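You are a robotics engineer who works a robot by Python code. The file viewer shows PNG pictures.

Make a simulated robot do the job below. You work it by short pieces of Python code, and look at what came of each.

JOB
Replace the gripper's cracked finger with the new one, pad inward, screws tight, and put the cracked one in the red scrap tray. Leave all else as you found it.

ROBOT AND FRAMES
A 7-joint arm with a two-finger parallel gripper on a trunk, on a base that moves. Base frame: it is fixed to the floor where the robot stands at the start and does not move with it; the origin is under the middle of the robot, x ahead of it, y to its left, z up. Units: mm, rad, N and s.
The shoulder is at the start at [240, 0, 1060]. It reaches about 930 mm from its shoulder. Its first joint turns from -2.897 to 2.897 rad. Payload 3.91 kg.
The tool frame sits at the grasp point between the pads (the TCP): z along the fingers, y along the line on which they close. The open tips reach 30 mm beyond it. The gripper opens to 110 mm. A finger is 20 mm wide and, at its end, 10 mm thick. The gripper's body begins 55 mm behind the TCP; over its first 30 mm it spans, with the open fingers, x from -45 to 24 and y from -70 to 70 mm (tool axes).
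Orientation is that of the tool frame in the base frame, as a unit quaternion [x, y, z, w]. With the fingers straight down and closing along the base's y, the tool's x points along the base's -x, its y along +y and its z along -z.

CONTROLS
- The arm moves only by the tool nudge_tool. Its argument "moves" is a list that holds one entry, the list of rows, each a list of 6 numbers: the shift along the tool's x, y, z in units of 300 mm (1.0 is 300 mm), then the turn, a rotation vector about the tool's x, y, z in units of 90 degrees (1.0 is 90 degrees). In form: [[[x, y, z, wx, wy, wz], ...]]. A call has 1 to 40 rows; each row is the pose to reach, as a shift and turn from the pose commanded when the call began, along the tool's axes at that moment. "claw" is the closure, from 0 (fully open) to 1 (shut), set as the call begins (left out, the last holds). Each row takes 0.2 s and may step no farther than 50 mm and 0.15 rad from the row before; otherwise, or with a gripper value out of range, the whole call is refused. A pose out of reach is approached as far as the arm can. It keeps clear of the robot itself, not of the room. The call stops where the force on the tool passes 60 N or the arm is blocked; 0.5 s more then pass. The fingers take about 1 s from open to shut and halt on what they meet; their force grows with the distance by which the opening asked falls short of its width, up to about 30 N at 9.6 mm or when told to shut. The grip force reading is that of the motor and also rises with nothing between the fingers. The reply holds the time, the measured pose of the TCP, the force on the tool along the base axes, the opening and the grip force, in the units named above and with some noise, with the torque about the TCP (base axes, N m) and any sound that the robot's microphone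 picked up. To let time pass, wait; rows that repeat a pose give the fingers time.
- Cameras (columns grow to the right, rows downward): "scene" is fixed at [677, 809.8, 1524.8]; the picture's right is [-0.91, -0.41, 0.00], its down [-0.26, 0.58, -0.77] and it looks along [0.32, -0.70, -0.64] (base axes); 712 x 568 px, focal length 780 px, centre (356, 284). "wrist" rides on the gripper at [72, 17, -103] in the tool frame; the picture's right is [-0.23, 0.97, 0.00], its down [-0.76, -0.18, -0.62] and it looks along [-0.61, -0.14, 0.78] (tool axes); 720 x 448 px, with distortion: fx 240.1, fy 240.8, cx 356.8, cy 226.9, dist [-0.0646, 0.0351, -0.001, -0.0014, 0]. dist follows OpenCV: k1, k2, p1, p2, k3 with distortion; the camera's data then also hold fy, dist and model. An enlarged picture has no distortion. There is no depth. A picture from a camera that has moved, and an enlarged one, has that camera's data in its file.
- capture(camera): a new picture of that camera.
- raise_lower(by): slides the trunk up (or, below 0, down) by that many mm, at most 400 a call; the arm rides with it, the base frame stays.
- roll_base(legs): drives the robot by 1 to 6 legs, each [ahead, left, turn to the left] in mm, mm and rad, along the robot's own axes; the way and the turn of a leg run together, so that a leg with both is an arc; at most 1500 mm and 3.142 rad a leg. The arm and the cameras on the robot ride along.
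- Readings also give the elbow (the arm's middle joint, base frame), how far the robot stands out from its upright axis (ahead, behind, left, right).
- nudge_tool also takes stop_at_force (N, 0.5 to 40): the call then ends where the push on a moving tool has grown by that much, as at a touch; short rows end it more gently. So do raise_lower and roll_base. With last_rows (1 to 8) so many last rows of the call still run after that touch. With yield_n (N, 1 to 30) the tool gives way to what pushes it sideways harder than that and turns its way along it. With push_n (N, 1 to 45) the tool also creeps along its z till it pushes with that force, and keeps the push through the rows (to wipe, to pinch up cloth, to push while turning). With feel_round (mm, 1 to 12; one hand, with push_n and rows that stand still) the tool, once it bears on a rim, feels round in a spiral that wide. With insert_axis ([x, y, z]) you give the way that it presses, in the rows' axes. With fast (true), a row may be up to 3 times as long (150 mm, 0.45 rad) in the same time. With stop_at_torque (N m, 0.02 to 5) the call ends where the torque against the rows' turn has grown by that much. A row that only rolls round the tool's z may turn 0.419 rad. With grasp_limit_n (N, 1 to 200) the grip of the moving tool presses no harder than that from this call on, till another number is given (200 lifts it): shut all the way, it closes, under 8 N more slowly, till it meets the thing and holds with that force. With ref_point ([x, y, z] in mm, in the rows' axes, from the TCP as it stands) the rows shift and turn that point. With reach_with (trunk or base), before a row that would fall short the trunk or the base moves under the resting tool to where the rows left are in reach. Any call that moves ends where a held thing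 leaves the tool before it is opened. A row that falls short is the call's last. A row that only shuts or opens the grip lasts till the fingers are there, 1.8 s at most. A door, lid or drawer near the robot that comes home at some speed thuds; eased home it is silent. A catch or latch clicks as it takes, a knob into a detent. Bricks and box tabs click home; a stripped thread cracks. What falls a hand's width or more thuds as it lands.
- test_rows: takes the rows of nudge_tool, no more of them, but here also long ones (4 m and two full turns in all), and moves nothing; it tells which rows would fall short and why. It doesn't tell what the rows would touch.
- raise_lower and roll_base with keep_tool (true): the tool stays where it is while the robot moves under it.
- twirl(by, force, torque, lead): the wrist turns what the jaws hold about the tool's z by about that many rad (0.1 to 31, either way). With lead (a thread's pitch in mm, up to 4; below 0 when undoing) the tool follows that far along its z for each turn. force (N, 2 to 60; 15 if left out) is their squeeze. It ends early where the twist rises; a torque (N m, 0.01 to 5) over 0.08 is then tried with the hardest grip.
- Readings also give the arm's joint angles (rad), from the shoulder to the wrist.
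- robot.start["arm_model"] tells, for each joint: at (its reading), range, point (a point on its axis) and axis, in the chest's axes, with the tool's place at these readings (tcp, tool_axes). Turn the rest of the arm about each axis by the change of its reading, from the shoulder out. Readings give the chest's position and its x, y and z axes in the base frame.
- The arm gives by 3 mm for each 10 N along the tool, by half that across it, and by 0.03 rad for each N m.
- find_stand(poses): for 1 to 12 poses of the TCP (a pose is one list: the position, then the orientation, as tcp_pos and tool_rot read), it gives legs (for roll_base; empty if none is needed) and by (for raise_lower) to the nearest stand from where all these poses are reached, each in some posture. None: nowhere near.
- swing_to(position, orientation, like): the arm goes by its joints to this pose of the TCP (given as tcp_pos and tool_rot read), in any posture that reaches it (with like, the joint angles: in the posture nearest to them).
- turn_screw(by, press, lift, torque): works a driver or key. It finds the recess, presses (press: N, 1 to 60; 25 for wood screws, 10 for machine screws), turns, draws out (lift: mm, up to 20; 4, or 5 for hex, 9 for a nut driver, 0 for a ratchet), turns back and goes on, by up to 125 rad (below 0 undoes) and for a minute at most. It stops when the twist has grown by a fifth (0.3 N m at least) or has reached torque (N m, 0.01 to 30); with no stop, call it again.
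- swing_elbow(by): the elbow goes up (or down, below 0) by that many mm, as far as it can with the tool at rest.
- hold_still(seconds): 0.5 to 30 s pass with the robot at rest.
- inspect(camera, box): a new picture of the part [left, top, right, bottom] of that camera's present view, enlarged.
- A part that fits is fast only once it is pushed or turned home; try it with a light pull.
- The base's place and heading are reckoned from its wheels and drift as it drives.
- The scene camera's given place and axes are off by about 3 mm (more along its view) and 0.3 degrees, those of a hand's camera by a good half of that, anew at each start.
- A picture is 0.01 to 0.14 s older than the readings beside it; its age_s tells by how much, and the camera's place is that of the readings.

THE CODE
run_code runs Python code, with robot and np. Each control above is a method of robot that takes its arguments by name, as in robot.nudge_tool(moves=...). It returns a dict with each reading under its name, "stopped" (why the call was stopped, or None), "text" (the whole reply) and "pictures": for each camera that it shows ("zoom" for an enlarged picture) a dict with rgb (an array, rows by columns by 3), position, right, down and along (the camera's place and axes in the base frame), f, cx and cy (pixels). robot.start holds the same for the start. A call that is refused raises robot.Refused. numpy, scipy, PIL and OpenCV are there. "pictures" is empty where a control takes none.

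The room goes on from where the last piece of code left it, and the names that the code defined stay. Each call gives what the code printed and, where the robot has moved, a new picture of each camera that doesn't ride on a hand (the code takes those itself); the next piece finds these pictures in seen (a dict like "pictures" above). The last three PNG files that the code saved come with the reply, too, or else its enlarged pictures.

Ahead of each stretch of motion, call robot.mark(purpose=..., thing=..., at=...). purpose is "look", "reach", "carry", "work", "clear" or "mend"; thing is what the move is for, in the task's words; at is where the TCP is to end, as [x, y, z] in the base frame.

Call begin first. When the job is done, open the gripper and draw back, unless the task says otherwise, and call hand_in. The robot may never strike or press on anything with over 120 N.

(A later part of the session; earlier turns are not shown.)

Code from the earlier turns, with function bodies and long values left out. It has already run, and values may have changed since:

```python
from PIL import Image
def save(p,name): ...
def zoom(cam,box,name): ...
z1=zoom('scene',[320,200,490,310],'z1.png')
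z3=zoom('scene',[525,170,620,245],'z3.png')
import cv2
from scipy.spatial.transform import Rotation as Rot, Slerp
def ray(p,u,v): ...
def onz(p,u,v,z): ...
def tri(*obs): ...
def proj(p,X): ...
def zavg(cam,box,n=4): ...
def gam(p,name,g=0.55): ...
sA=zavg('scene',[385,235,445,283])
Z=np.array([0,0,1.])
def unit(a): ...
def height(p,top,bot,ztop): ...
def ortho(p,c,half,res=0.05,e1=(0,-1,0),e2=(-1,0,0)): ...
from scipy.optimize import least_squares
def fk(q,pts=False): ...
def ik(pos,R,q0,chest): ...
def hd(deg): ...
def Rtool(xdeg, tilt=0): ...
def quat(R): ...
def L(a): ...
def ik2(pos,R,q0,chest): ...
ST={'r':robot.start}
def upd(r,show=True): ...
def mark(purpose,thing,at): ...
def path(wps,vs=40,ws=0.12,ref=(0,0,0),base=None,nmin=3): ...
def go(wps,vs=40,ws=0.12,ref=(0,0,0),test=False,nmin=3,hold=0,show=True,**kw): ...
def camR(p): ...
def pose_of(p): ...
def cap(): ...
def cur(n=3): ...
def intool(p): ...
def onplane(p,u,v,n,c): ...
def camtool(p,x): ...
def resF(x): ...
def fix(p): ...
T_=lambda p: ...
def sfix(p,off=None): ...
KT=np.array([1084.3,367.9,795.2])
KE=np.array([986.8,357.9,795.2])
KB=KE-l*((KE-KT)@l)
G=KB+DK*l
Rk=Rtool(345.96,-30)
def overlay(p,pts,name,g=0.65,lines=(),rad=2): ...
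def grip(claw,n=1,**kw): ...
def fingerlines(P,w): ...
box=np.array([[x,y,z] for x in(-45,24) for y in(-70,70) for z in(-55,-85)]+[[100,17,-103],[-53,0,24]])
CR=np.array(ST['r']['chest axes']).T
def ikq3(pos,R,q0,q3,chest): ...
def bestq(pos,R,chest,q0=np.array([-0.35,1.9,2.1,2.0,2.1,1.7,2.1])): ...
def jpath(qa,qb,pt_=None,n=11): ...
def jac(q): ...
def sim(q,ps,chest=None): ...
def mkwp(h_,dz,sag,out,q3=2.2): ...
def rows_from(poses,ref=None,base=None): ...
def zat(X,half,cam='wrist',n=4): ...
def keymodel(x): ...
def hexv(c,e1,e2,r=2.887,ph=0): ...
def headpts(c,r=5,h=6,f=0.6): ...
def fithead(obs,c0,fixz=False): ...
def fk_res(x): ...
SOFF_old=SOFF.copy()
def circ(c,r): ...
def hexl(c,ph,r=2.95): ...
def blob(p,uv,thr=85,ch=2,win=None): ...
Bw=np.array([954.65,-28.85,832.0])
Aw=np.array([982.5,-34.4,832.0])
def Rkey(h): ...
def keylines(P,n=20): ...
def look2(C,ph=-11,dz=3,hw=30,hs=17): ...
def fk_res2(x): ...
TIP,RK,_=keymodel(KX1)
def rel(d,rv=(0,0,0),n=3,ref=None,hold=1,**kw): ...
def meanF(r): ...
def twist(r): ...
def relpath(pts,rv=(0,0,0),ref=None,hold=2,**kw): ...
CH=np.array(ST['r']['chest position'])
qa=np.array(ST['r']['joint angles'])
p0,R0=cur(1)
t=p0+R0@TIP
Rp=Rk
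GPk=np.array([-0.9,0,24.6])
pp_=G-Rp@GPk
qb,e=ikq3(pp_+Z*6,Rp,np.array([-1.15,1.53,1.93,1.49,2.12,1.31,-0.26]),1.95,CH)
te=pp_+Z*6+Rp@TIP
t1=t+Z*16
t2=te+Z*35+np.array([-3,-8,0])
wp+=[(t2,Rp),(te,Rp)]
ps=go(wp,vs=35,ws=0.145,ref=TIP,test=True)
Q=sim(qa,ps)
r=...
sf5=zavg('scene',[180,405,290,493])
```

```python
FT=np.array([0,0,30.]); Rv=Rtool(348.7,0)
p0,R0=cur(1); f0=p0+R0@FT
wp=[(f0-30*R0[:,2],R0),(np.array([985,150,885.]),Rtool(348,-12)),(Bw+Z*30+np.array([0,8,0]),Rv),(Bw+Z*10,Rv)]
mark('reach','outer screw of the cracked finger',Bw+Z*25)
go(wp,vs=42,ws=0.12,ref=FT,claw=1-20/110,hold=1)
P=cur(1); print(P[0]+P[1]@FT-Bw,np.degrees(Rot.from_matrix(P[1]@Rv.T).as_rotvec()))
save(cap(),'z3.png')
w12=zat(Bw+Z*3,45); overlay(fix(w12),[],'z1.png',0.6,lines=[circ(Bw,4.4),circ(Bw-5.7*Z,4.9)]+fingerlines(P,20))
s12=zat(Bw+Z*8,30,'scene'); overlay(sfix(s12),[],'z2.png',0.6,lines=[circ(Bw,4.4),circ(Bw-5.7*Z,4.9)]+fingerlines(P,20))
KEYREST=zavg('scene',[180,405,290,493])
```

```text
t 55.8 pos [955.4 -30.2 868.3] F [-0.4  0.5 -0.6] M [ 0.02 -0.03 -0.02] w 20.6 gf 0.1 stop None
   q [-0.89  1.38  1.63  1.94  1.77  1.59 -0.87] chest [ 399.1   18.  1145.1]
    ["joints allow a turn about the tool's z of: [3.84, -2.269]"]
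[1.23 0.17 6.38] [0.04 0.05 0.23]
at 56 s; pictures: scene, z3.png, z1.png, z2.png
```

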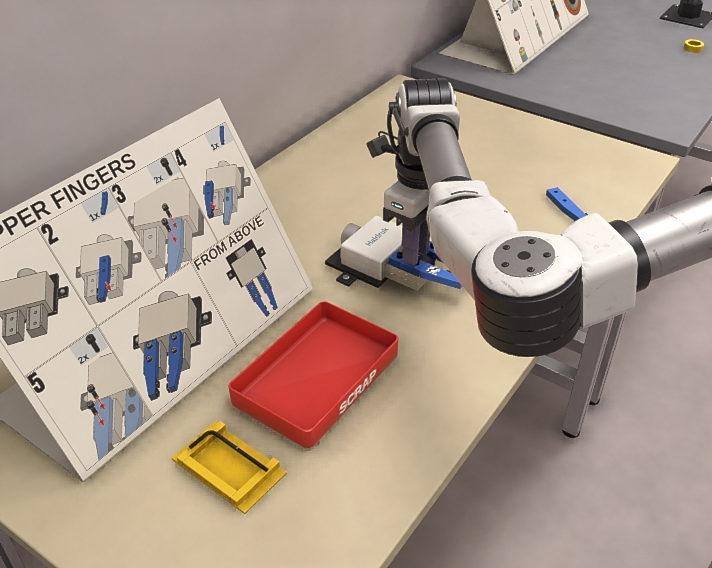

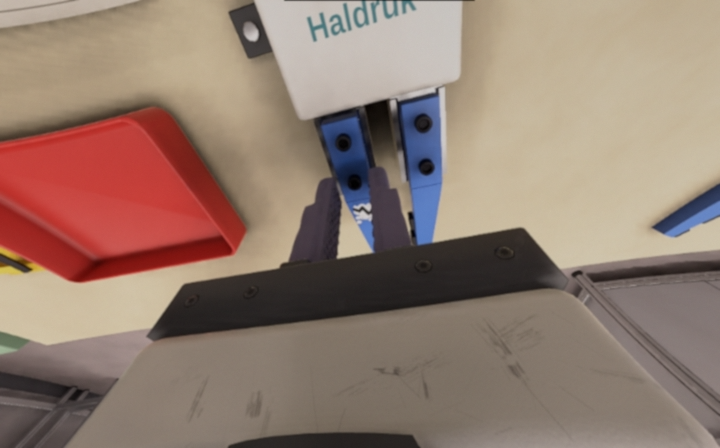

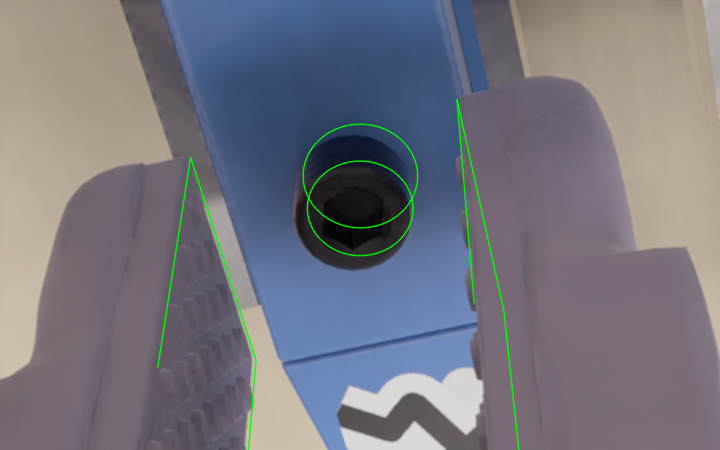

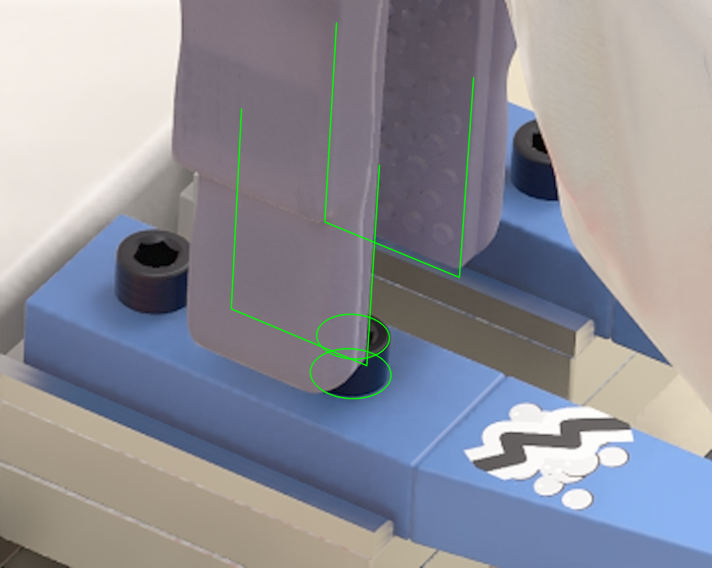

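```python
def edgepts(p,poly,rng=9,ch=2,step=1,sign=1):
    """from points of a closed outline, search along the outward normal for the strongest rise in a channel"""
    g=cv2.GaussianBlur(np.sqrt(np.asarray(p['rgb'],np.float32)[:,:,ch]+4),(0,0),1.0)
    tg=np.roll(poly,-1,0)-np.roll(poly,1,0); n=np.c_[tg[:,1],-tg[:,0]]; n/=np.linalg.norm(n,axis=1)[:,None]
    if np.sum(n*(poly-poly.mean(0)))<0: n=-n
    ts=np.arange(-rng,rng+.01,0.25); X=(poly[:,None,:]+ts[None,:,None]*n[:,None,:]).astype(np.float32)
    v=cv2.remap(g,X[...,0],X[...,1],cv2.INTER_CUBIC); d=sign*np.gradient(v,axis=1); k=d.argmax(1)
    return poly+ts[k][:,None]*n,n,d.max(1)
def hull(q,n=60):
    h=cv2.convexHull(q.astype(np.float32))[:,0].astype(float); h=np.vstack([h,h[:1]]); c=np.r_[0,np.cumsum(np.linalg.norm(np.diff(h,axis=0),axis=1))]
    t=np.linspace(0,c[-1],n,endpoint=False); return np.c_[np.interp(t,c,h[:,0]),np.interp(t,c,h[:,1])]
def findhead(p,c,rng0=2.2):
    """pixel of the head's top centre, by sliding the model outline onto the picture"""
    poly=hull(proj(p,headpts(c,4.95,5.8))); sc=p['f']/np.linalg.norm(c-p['position']); sh=np.zeros(2)
    for rg in (rng0,rng0/2,0.6,0.4):
        e,n,w=edgepts(p,poly+sh,rg*sc); d=((e-poly)*n).sum(1); w=np.clip(w/np.median(w),0,1.2)
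        r=least_squares(lambda x:np.r_[w*(n@x[:2]+x[2]-d),x[2]*1.0],np.r_[sh,0],loss='cauchy',f_scale=max(1,rg*sc/5)); sh=r.x[:2]
    return proj(p,c)+sh,poly+sh,float(np.median(abs(r.fun)))/sc
SA=sfix(sA); HW={}
for n,(u,v) in dict(A=(179,221),B=(373,302),C=(383,31),D=(574,108)).items():
    uv,poly,e=findhead(SA,onz(SA,u,v,832)); HW[n]=onz(SA,*uv,832); print(n,HW[n],round(e,2))
print(np.linalg.norm(HW['A']-HW['B']),np.linalg.norm(HW['A']-HW['C']),np.linalg.norm(HW['D']-HW['C']),np.degrees(np.arctan2(*(HW['A']+HW['C']-HW['B']-HW['D'])[1::-1])),np.degrees(np.arctan2(*(HW['A']+HW['B']-HW['C']-HW['D'])[1::-1])))
def shifted(p,d): q=dict(p); q['position']=np.array(p['position'])+d; return q
def locate(names,d0=np.zeros(3),name='z1.png'):
    """true-minus-read position of the hand, in the workpiece's frame"""
    A=np.zeros((3,3));b=np.zeros(3);rs=[];ims=[]
    for n in names:
        w=shifted(fix(zat(HW[n]-d0-Z*3,24,n=3)),d0); uv,poly,e=findhead(w,HW[n]); o,d=ray(w,*uv); M=np.eye(3)-np.outer(d,d); A+=M; b+=M@(HW[n]-o); rs.append((M,HW[n]-o,e))
        im=(np.clip(w['rgb']/255,0,1)**0.5*255).astype(np.uint8).copy(); cv2.polylines(im,[poly.round().astype(np.int32)],True,(0,255,0),1); ims.append(im[45:405,180:540])
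    x=np.linalg.solve(A+np.eye(3)*1e-3,b); Image.fromarray(np.hstack(ims)).save(name)
    print('locate',x+d0,[(round(float(np.linalg.norm(M@(v-x))),2),round(e,2)) for M,v,e in rs]); return x+d0
dE=locate('ABCD'); print('fingertip - B',P[0]+dE+P[1]@FT-HW['B'])
overlay(sfix(s12),[],'z2.png',0.6,lines=fingerlines((P[0]+dE,P[1]),20.4))
w13=shifted(fix(zavg('wrist',[230,0,520,181])),dE); gam(w13,'z3.png',0.7)
```

```text
A [982.51 -34.35 832.  ] 0.05
B [955.   -28.96 832.  ] 0.05
C [973.68 -81.57 832.  ] 0.06
D [946.16 -76.21 832.  ] 0.06
28.027641115841543 48.04706047630402 28.041681849618385 -11.053661966367857 79.40141604075225
locate [ 1.09 -1.22 -0.05] [(0.12, np.float64(0.04)), (0.12, np.float64(0.04)), (0.11, np.float64(0.04)), (0.11, np.float64(0.03))]
fingertip - B [ 1.97 -0.94  6.33]
at 56 s; pictures: z1.png, z2.png, z3.png
```

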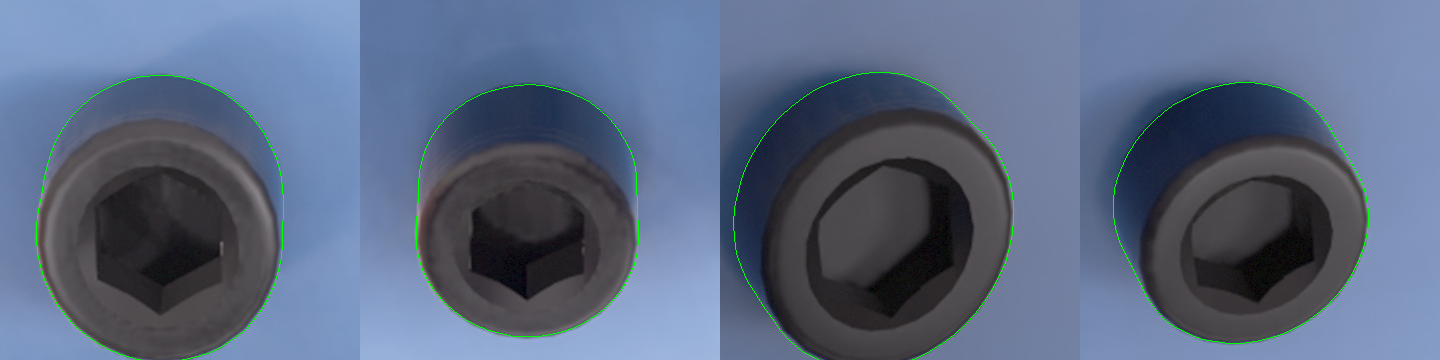

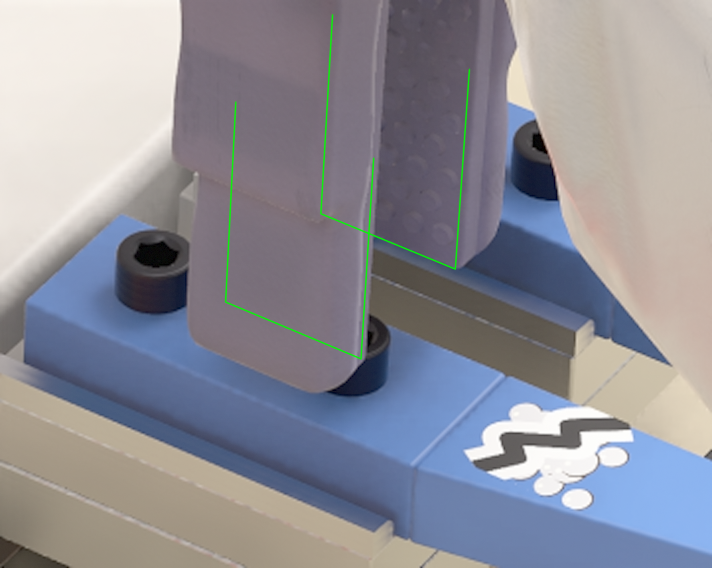

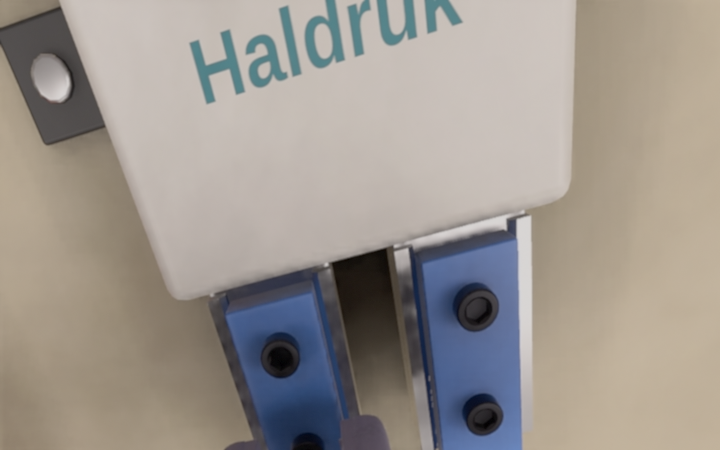

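```python
print('housing top',tri((sfix(z1),211,246),(w13,208,104)),tri((sfix(z1),190,238),(w13,191,42)))
U=hd(-11.0); V_=np.cross(Z,U)
for n,uv,z in (('housing edge',(300,268),822),('finger end',(270,304),826),('corner',(228,314),826),('corner',(312,293),826)):
    e=onz(w13,*uv,z)-HW['A']; print(n,round(e@U,1),round(e@V_,1))
d=HW['B']-Z*4.6-(P[0]+dE+P[1]@FT); d[:2]*=0.85
r=relpath([d*(0.6,0.6,0.15),d*(1,1,0.4),d*(1,1,0.65),d*(1,1,0.85),d],ref=FT,hold=1,stop_at_force=4)
P=cur(1); dE=locate('ACD',dE); print('fingertip - B',P[0]+dE+P[1]@FT-HW['B'])
s12=zat(Bw+Z*8,30,'scene'); overlay(sfix(s12),[],'z2.png',0.6,lines=fingerlines((P[0]+dE,P[1]),20.4)); gam(zat(Bw,45),'z3.png')
```

```text
housing top (array([1032.85,  -42.56,  824.74]), [0.08, 0.08]) (array([1042.09,  -44.42,  824.24]), [0.35, 0.35])
housing edge 16.8 -9.0
finger end 11.6 -0.2
corner 11.7 10.4
corner 11.7 -10.7
t 57.3 pos [953.2 -27.9 859.8] F [-0.1 -0.1  0.3] M [-0.03  0.01 -0.01] w 20.6 gf 0.1 stop None
   q [-0.89  1.37  1.65  1.94  1.79  1.58 -0.86] chest [ 399.2   18.  1145.1]
    ["joints allow a turn about the tool's z of: [3.84, -2.269]"]
locate [-0.21 -0.71  0.68] [(0.02, np.float64(0.04)), (0.08, np.float64(0.03)), (0.1, np.float64(0.03))]
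fingertip - B [ 0.13 -0.12 -3.39]
at 57 s; pictures: scene, z1.png, z2.png, z3.png
```

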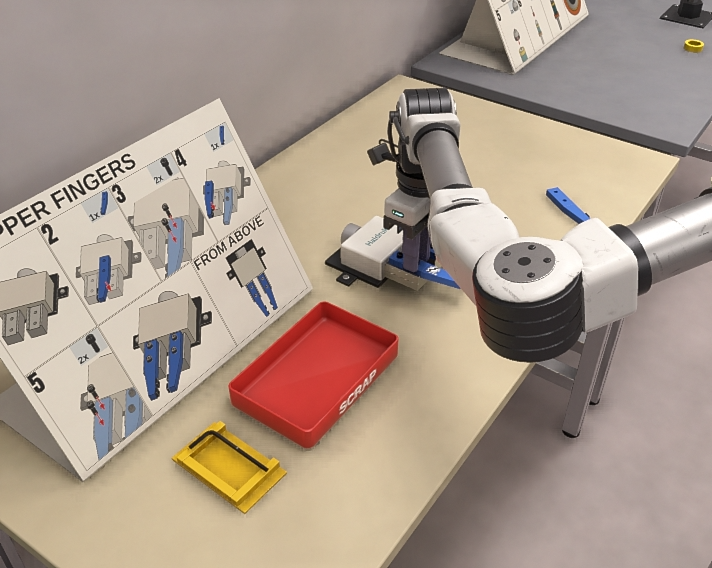

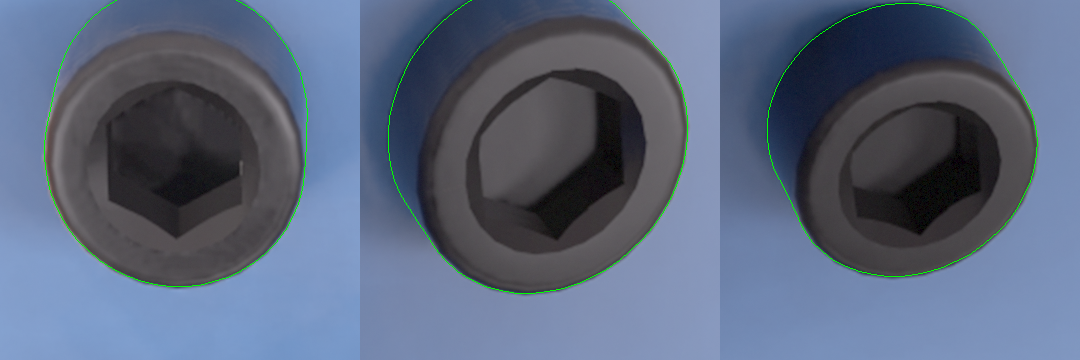

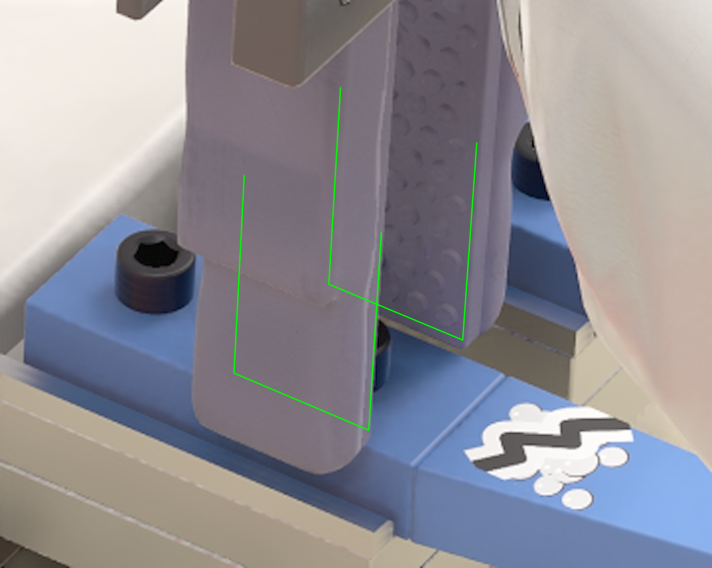

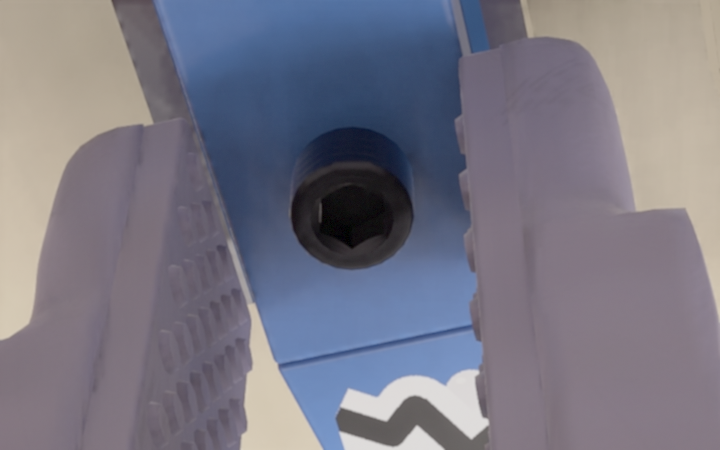

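```python
mark('work','outer screw of the cracked finger',HW['B']+Z*31)
r=upd(robot.twirl(by=-31,force=15,lead=-1.0))
P=cur(1); print(P[0]+P[1]@FT-HW['B'],np.degrees(np.arctan2(P[1][1,0],P[1][0,0])))
gam(zat(Bw+Z*8,30,'scene'),'z1.png'); gam(zat(P[0]+P[1]@FT,60),'z2.png')
```

```text
t 115.3 pos [953.8 -28.2 869.1] F [-0.3 -1.  -0.2] M [-0.02 -0.01 -0.03] w 8.8 gf 19.4 stop it has come off its thread and is still held
   q [-0.8   1.8   1.93  1.94  1.46  1.15 -2.83] chest [ 399.2   18.  1145.1]
    ['fingers rolled: -27.053', 'strokes: 10', 'stopped: it has come off its thread and is still held']
[-0.83  0.76  6.77] 100.55163068275117
at 115 s; pictures: scene, z1.png, z2.png
```

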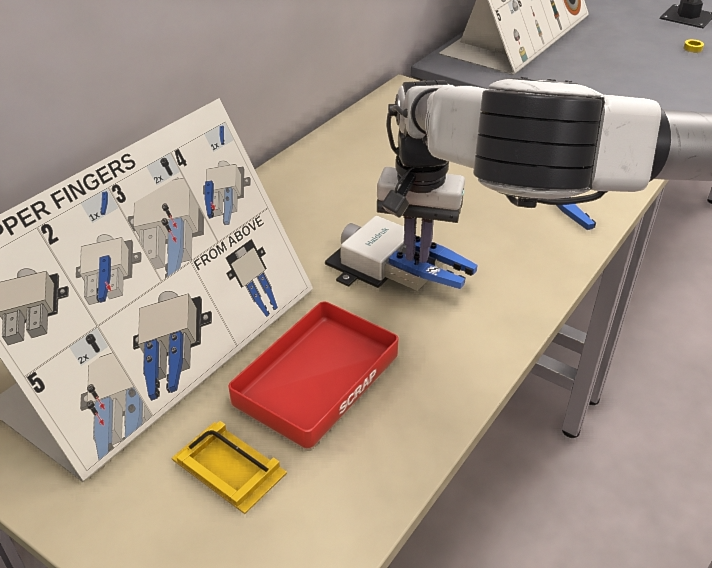

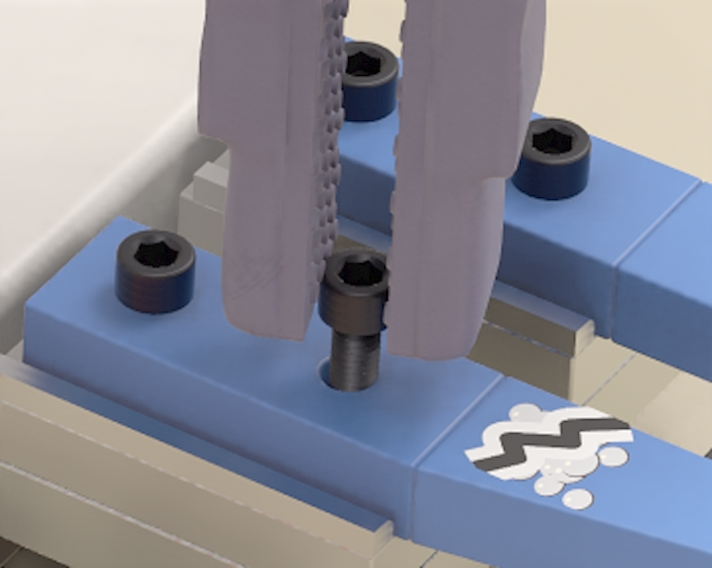

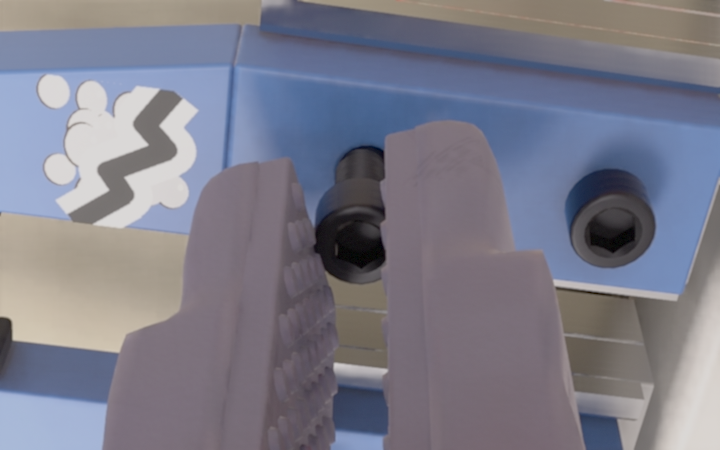

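```python
ZT=778.5; ZN=ZT+12
NA=onz(sfix(z3),231.5,165.5,ZN); NB=onz(sfix(z3),297,230.5,ZN); print(NA,NB,np.linalg.norm(NA-NB),np.degrees(np.arctan2(*(NA-NB)[1::-1])))
p0,R0=cur(1); f0=p0+R0@FT; Rn=Rtool(0,0)
wp=[(f0+Z*12,R0),(f0+Z*22,R0),(f0+np.array([-25,-45,52]),Rtool(85)),(NB+np.array([8,16,65]),Rtool(5)),(NB+Z*30,Rn)]
mark('carry','outer screw to the new finger',NB+Z*36)
go(wp,vs=32,ws=0.145,ref=FT,hold=1)
P=cur(1); print(P[0]+P[1]@FT-NB)
w14=zat(NB+Z*8,70); overlay(fix(w14),[NA,NB],'z1.png',0.55)
s14=zat(NB+Z*12,32,'scene'); overlay(sfix(s14),[NA,NB],'z2.png',0.55,lines=fingerlines(P,8.8))
s15=zat(Bw,25,'scene'); gam(s15,'z3.png')
```

```text
[ 822.94 -356.41  790.5 ] [ 803.37 -336.    790.5 ] 28.27916038782916 -46.18936388627556
t 119.2 pos [ 803.3 -336.8  849.8] F [-0.6  0.3 -0.4] M [ 0.04 -0.01 -0.02] w 8.8 gf 19.9 stop None
   q [-0.05  1.69  1.9   1.9   1.57  1.22 -1.84] chest [ 399.1   18.  1145.1]
    ["joints allow a turn about the tool's z of: [4.712, -1.047]"]
[ 0.91 -0.24 29.43]
at 119 s; pictures: scene, z1.png, z2.png, z3.png
```

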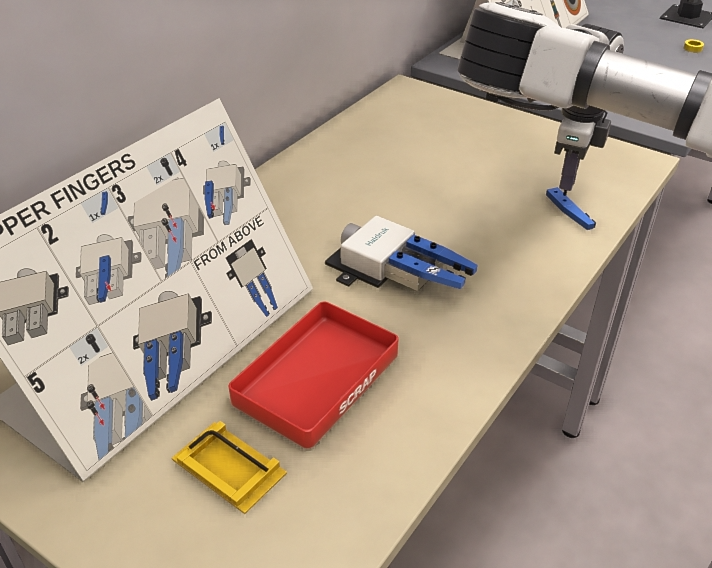

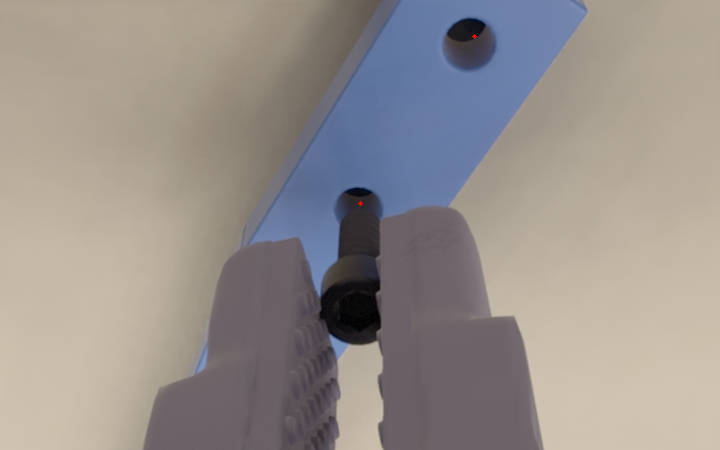

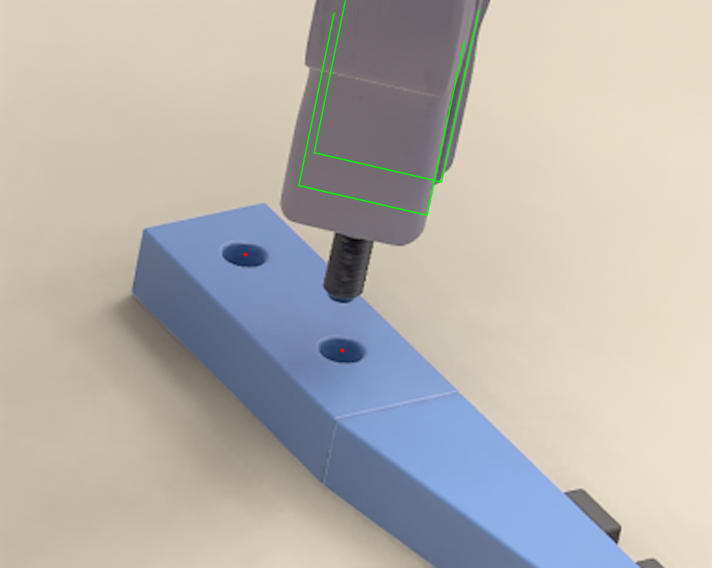

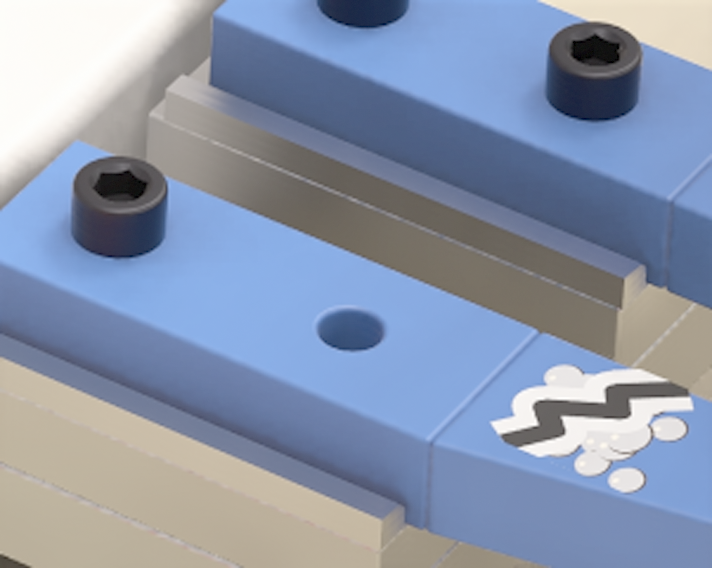

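```python
w14=zat(NB+Z*14,30,n=8); gam(w14,'z1.png',0.4)
s14=zat(NB+Z*8,10,'scene',6); gam(s14,'z2.png',0.5)
w14b=zat((NA+NB)/2,70); gam(w14b,'z3.png',0.5)
```

```text
at 119 s; pictures: z1.png, z2.png, z3.png
```

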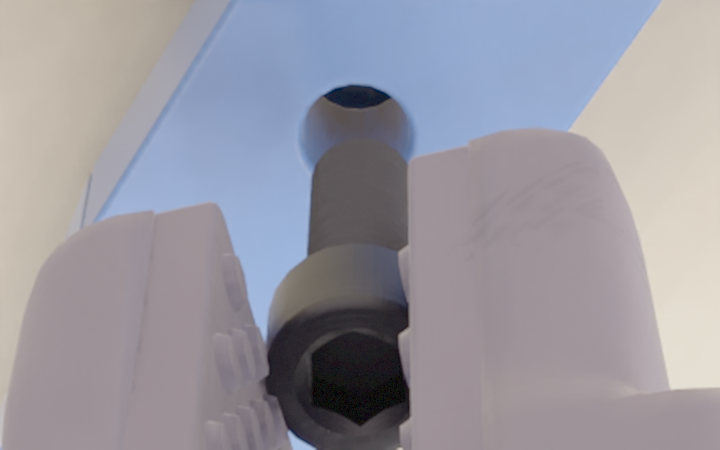

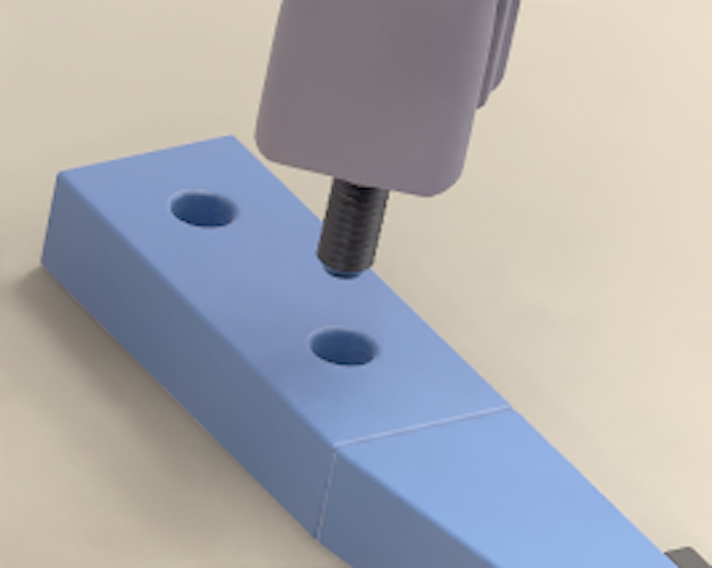

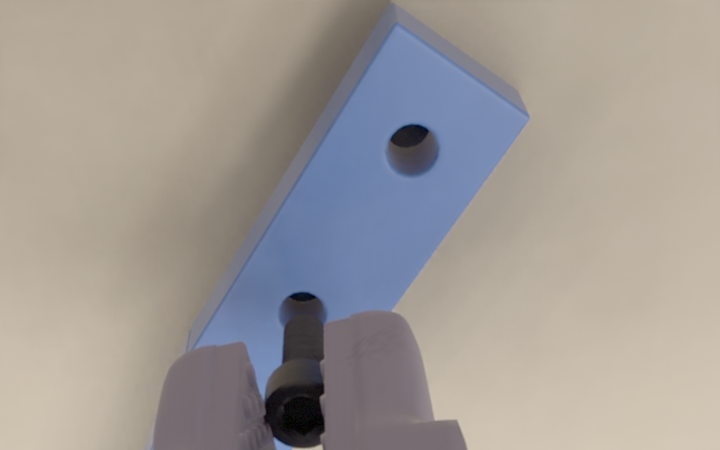

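```python
e_,r1=tri((fix(w14),362,188),(sfix(s14),346,257)); h_,r2=tri((fix(w14),357,135),(sfix(s14),344,347)); a_,r3=tri((fix(w14b),412.5,150),(sfix(s14),204,209))
print(e_,r1,h_,r2,a_,r3,np.linalg.norm(a_-h_),'end-hole',e_-h_,'end in tool',P[1].T@(e_-P[0]))
SE=P[1].T@(e_-P[0])
d=h_+Z*3.2-e_
r=relpath([d*(0.6,0.6,0.3),d*(1,1,0.65),d*(1,1,0.9),d],ref=FT,hold=1,stop_at_force=3)
def lookscrew(H,hw=30,g=0.42):
    P=cur(1); e=P[0]+P[1]@SE; w=zat(e,hw,n=6); s_=zat(H,10,'scene',6)
    overlay(fix(w),[e],'z1.png',g,lines=[circ(e,3.0)]); overlay(sfix(s_),[],'z2.png',0.5,lines=[[H,H+Z*10]]); return P,w,s_
P,w15,s15=lookscrew(NB)
```

```text
[ 804.65 -336.26  801.43] [0.39, 0.39] [ 803.09 -335.59  790.95] [0.22, 0.22] [ 822.55 -355.51  791.17] [0.27, 0.27] 27.83797783699964 end-hole [ 1.56 -0.66 10.48] end in tool [ 0.26 -0.   48.51]
t 120.5 pos [ 801.4 -334.5  844.1] F [ 0.2 -0.8  0.5] M [ 0.   -0.04  0.  ] w 8.8 gf 19.8 stop None
   q [-0.05  1.68  1.91  1.9   1.58  1.22 -1.84] chest [ 399.2   18.  1145.1]
    ["joints allow a turn about the tool's z of: [4.712, -1.047]"]
at 121 s; pictures: scene, z1.png, z2.png
```

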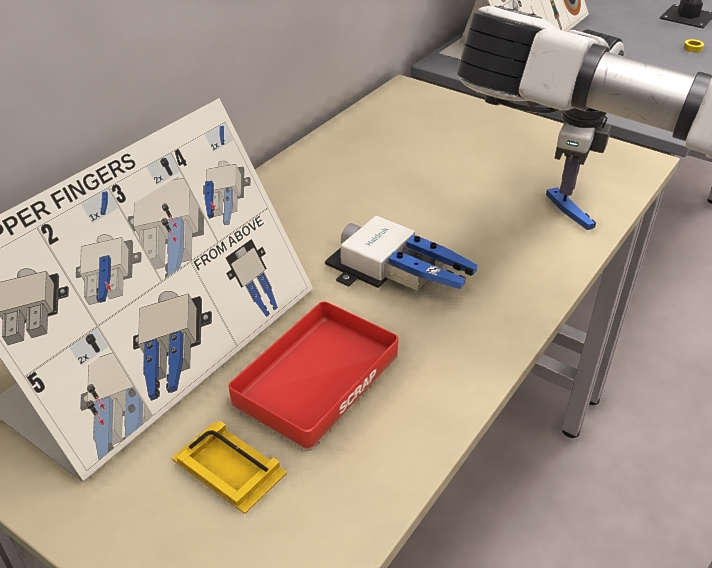

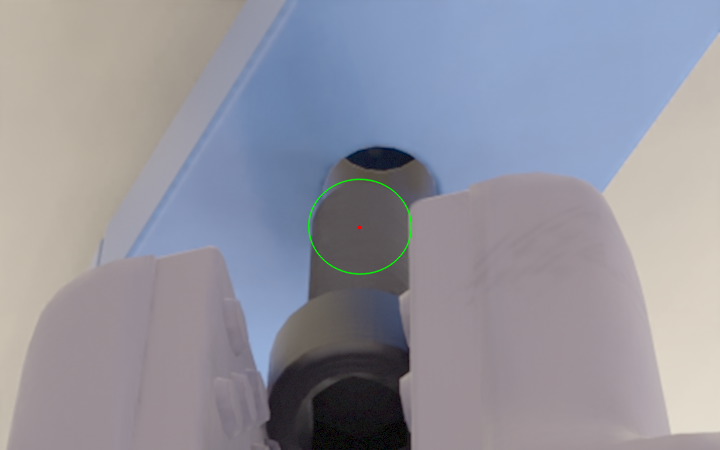

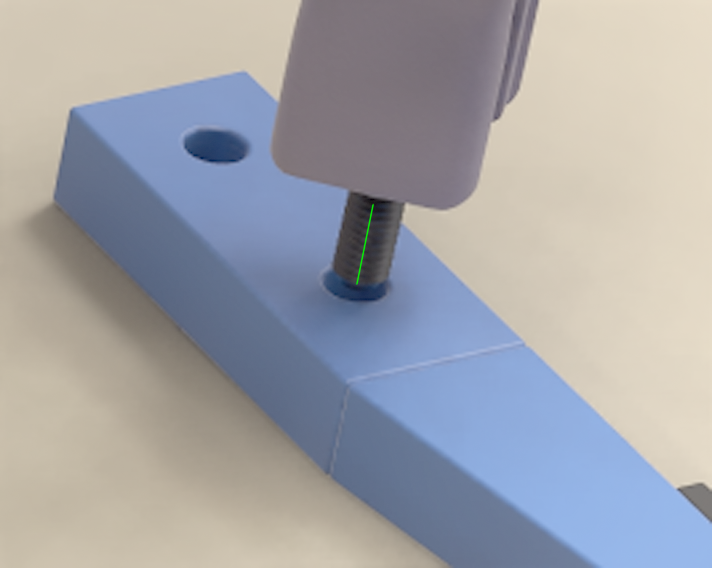

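```python
e_,r1=tri((fix(w15),360,227),(sfix(s15),361,268)); h_,r2=tri((fix(w15),379,200),(sfix(s15),357,283)); d=h_-e_; print(d,r1,r2)
dx,dy=d[:2]*0.7
r=relpath([(dx*0.7,dy*0.7,-0.3),(dx,dy,-1.0)]+[(dx,dy,-z) for z in np.linspace(2,-d[2]+10.6,9)],ref=FT,hold=2,stop_at_force=3)
P,w15,s15=lookscrew(NB); print(P[0]+P[1]@SE-NB)
```

```text
[ 0.21 -1.17 -2.64] [0.26, 0.26] [0.28, 0.28]
t 123.3 pos [ 803.3 -335.3  830.9] F [-0.1  0.6 -0.7] M [0.01 0.02 0.03] w 8.8 gf 19.8 stop None
   q [-0.04  1.66  1.93  1.89  1.6   1.2  -1.84] chest [ 399.2   18.  1145.1]
    ['mean force: [0.18, 0.16, -0.41]', "joints allow a turn about the tool's z of: [4.712, -1.222]"]
[  0.1    0.92 -10.16]
at 123 s; pictures: scene, z1.png, z2.png
```

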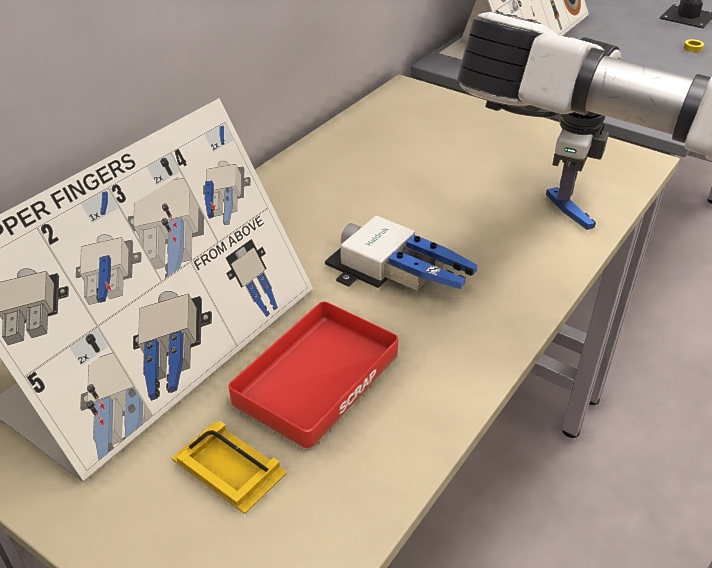

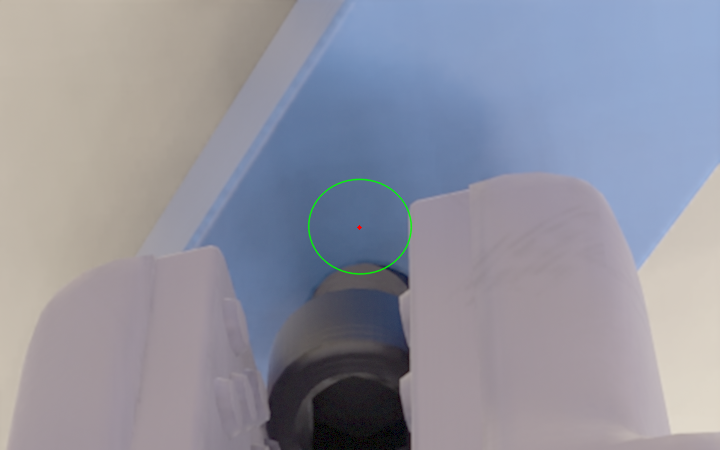

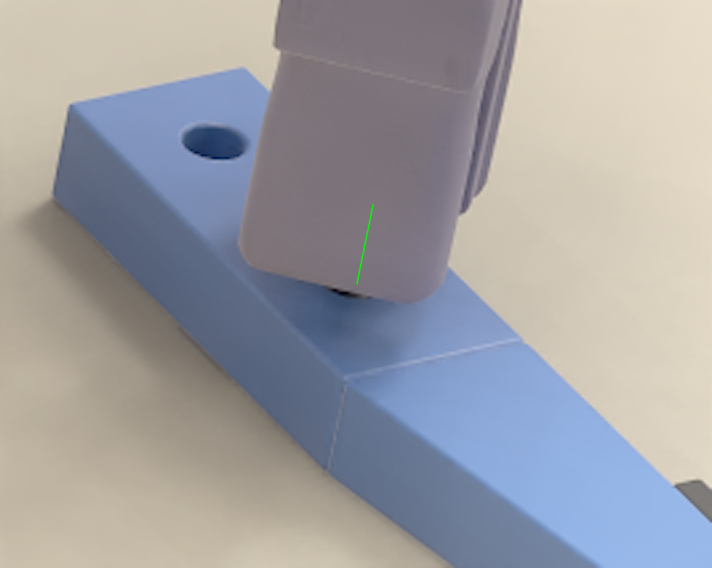

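```python
mark('clear','outer screw',NB+Z*70)
grip(1-20/110,1)
p0,R0=cur(1); f0=p0+R0@FT
wp=[(f0+Z*22,R0),(f0+np.array([20,35,58]),R0),(HW['A']+np.array([-8,-14,36]),Rv),(HW['A']+Z*10,Rv)]
mark('reach','inner screw of the cracked finger',HW['A']+Z*25.5)
go(wp,vs=36,ws=0.12,ref=FT,hold=1)
P=cur(1); dE=locate('ACD'); print('fingertip - A',P[0]+dE+P[1]@FT-HW['A'],np.degrees(Rot.from_matrix(P[1]@Rv.T).as_rotvec()))
s12=zat(Aw+Z*8,30,'scene'); overlay(sfix(s12),[],'z2.png',0.6,lines=fingerlines((P[0]+dE,P[1]),20.4))
gam(zat(NB,25,'scene'),'z3.png')
```

```text
t 123.9 pos [ 803.4 -335.3  831. ] F [-0.1  0.4  0.2] M [-0.02  0.01 -0.05] w 19.5 gf 0.0 stop None
   q [-0.04  1.66  1.93  1.89  1.6   1.2  -1.84] chest [ 399.2   18.  1145.1]
    ['mean force: [0.25, 0.25, -0.11]', "joints allow a turn about the tool's z of: [4.712, -1.222]"]
t 127.3 pos [983.2 -35.9 871.6] F [ 0.4 -0.2 -0.2] M [ 0.    0.02 -0.01] w 19.5 gf 0.0 stop None
   q [-0.77  1.74  1.88  1.84  1.48  1.23 -0.84] chest [ 399.1   17.9 1145. ]
    ["joints allow a turn about the tool's z of: [3.84, -2.269]"]
locate [ 0.76 -1.99  1.2 ] [(0.02, np.float64(0.03)), (0.09, np.float64(0.04)), (0.1, np.float64(0.03))]
fingertip - A [ 1.08 -2.56 10.05] [-0.09  0.18  0.17]
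at 127 s; pictures: scene, z1.png, z2.png, z3.png
```

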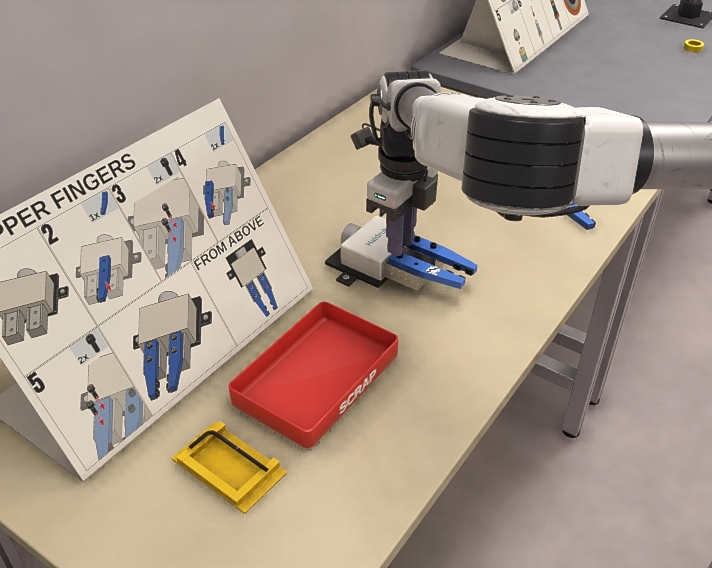

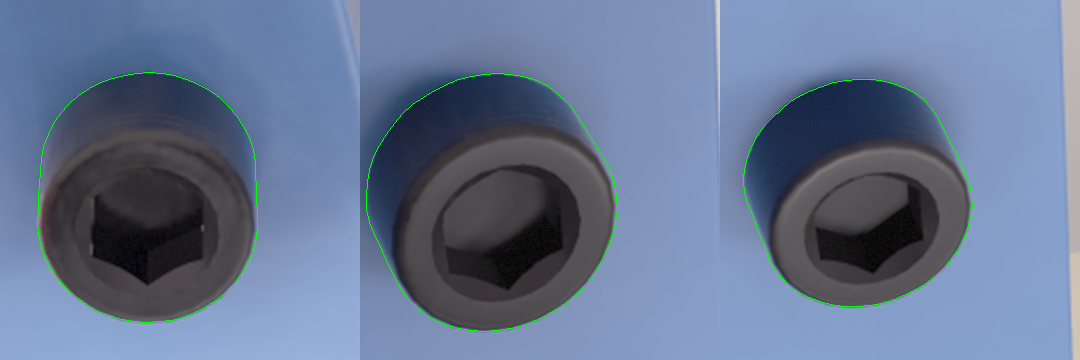

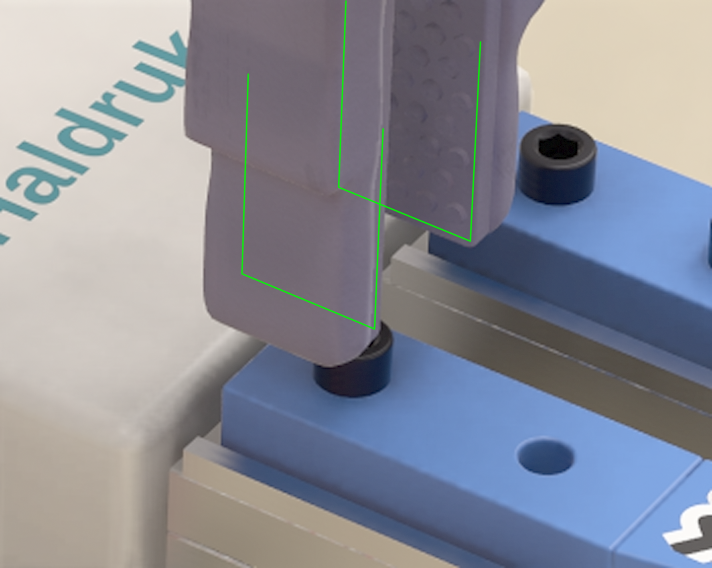

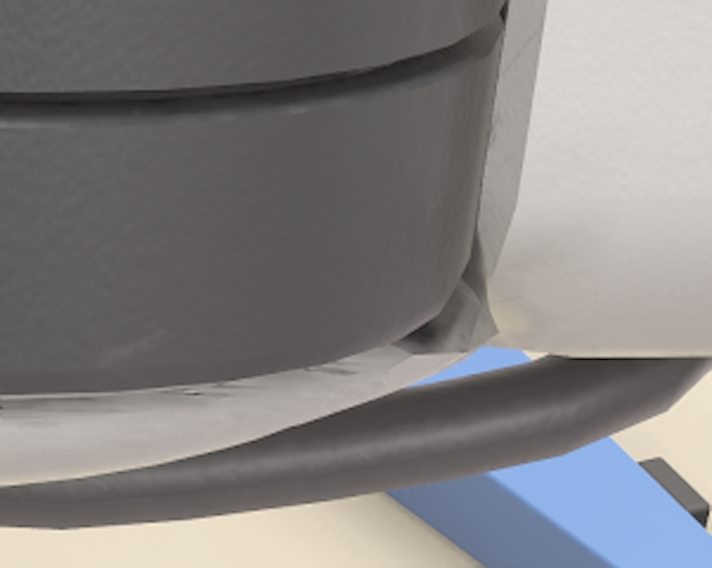

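```python
d=HW['A']-Z*4.3-(P[0]+dE+P[1]@FT); d[:2]*=0.85
r=relpath([d*(0.6,0.6,0.15),d*(1,1,0.42),d*(1,1,0.68),d*(1,1,0.88),d],ref=FT,hold=1,stop_at_force=4)
P=cur(1); dE=locate('ACD',dE); off=P[0]+dE+P[1]@FT-HW['A']; print('fingertip - A',off)
s12=zat(Aw+Z*8,30,'scene'); overlay(sfix(s12),[],'z2.png',0.6,lines=fingerlines((P[0]+dE,P[1]),19.5)); save(cap(),'z3.png')
```

```text
t 128.7 pos [980.3 -34.3 858.2] F [ 0.   1.  -0.4] M [ 0.01 -0.01  0.01] w 19.5 gf 0.0 stop None
   q [-0.77  1.72  1.9   1.84  1.5   1.21 -0.84] chest [ 399.2   18.  1145. ]
    ["joints allow a turn about the tool's z of: [3.84, -2.094]"]
locate [ 0.88 -1.42 -0.45] [(0.02, np.float64(0.05)), (0.09, np.float64(0.03)), (0.1, np.float64(0.03))]
fingertip - A [-1.14 -0.27 -4.36]
at 129 s; pictures: scene, z1.png, z2.png, z3.png
```

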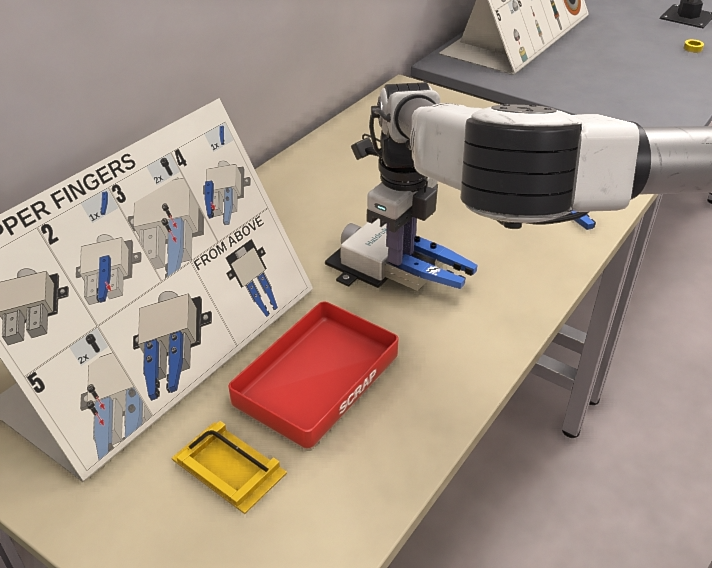

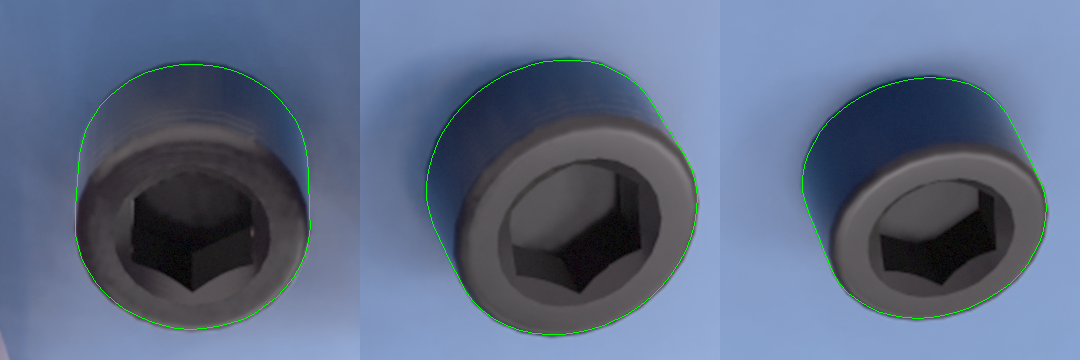

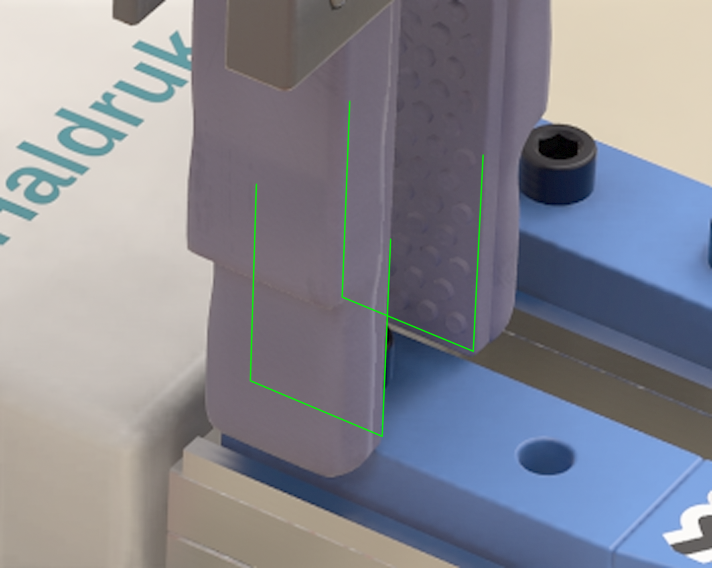

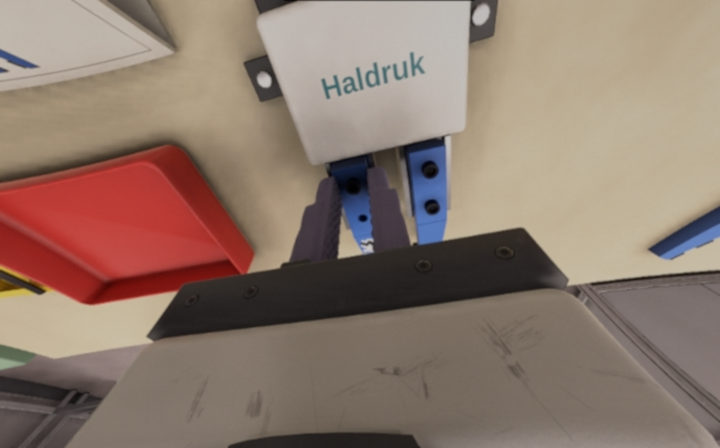

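```python
relpath([(0.7,0.15,0)],ref=FT,hold=0)
mark('work','inner screw of the cracked finger',HW['A']+Z*35)
r=upd(robot.twirl(by=-31,force=15,lead=-1.0))
P=cur(1); print(P[0]+P[1]@FT-HW['A'],np.degrees(np.arctan2(P[1][1,0],P[1][0,0])))
gam(zat(Bw,60,'scene'),'z1.png'); gam(zat(P[0]+P[1]@FT,60),'z2.png')
```

```text
t 129.1 pos [979.9 -33.1 858.6] F [-1.1  0.3  0.6] M [ 0.02 -0.01 -0.01] w 19.5 gf 0.0 stop None
   q [-0.77  1.72  1.9   1.83  1.5   1.22 -0.84] chest [ 399.2   18.  1145. ]
    ["joints allow a turn about the tool's z of: [3.84, -2.094]"]
t 189.0 pos [980.8 -33.4 866.8] F [0.9 0.1 0. ] M [-0.02  0.03  0.  ] w 8.7 gf 18.8 stop it has come off its thread and is still held
   q [-0.7   1.89  2.04  1.84  1.35  1.05 -2.58] chest [ 399.2   18.  1145. ]
    ['fingers rolled: -26.878', 'strokes: 10', 'stopped: it has come off its thread and is still held']
[-0.98  3.4   3.61] 90.20914534823324
at 189 s; pictures: scene, z1.png, z2.png
```

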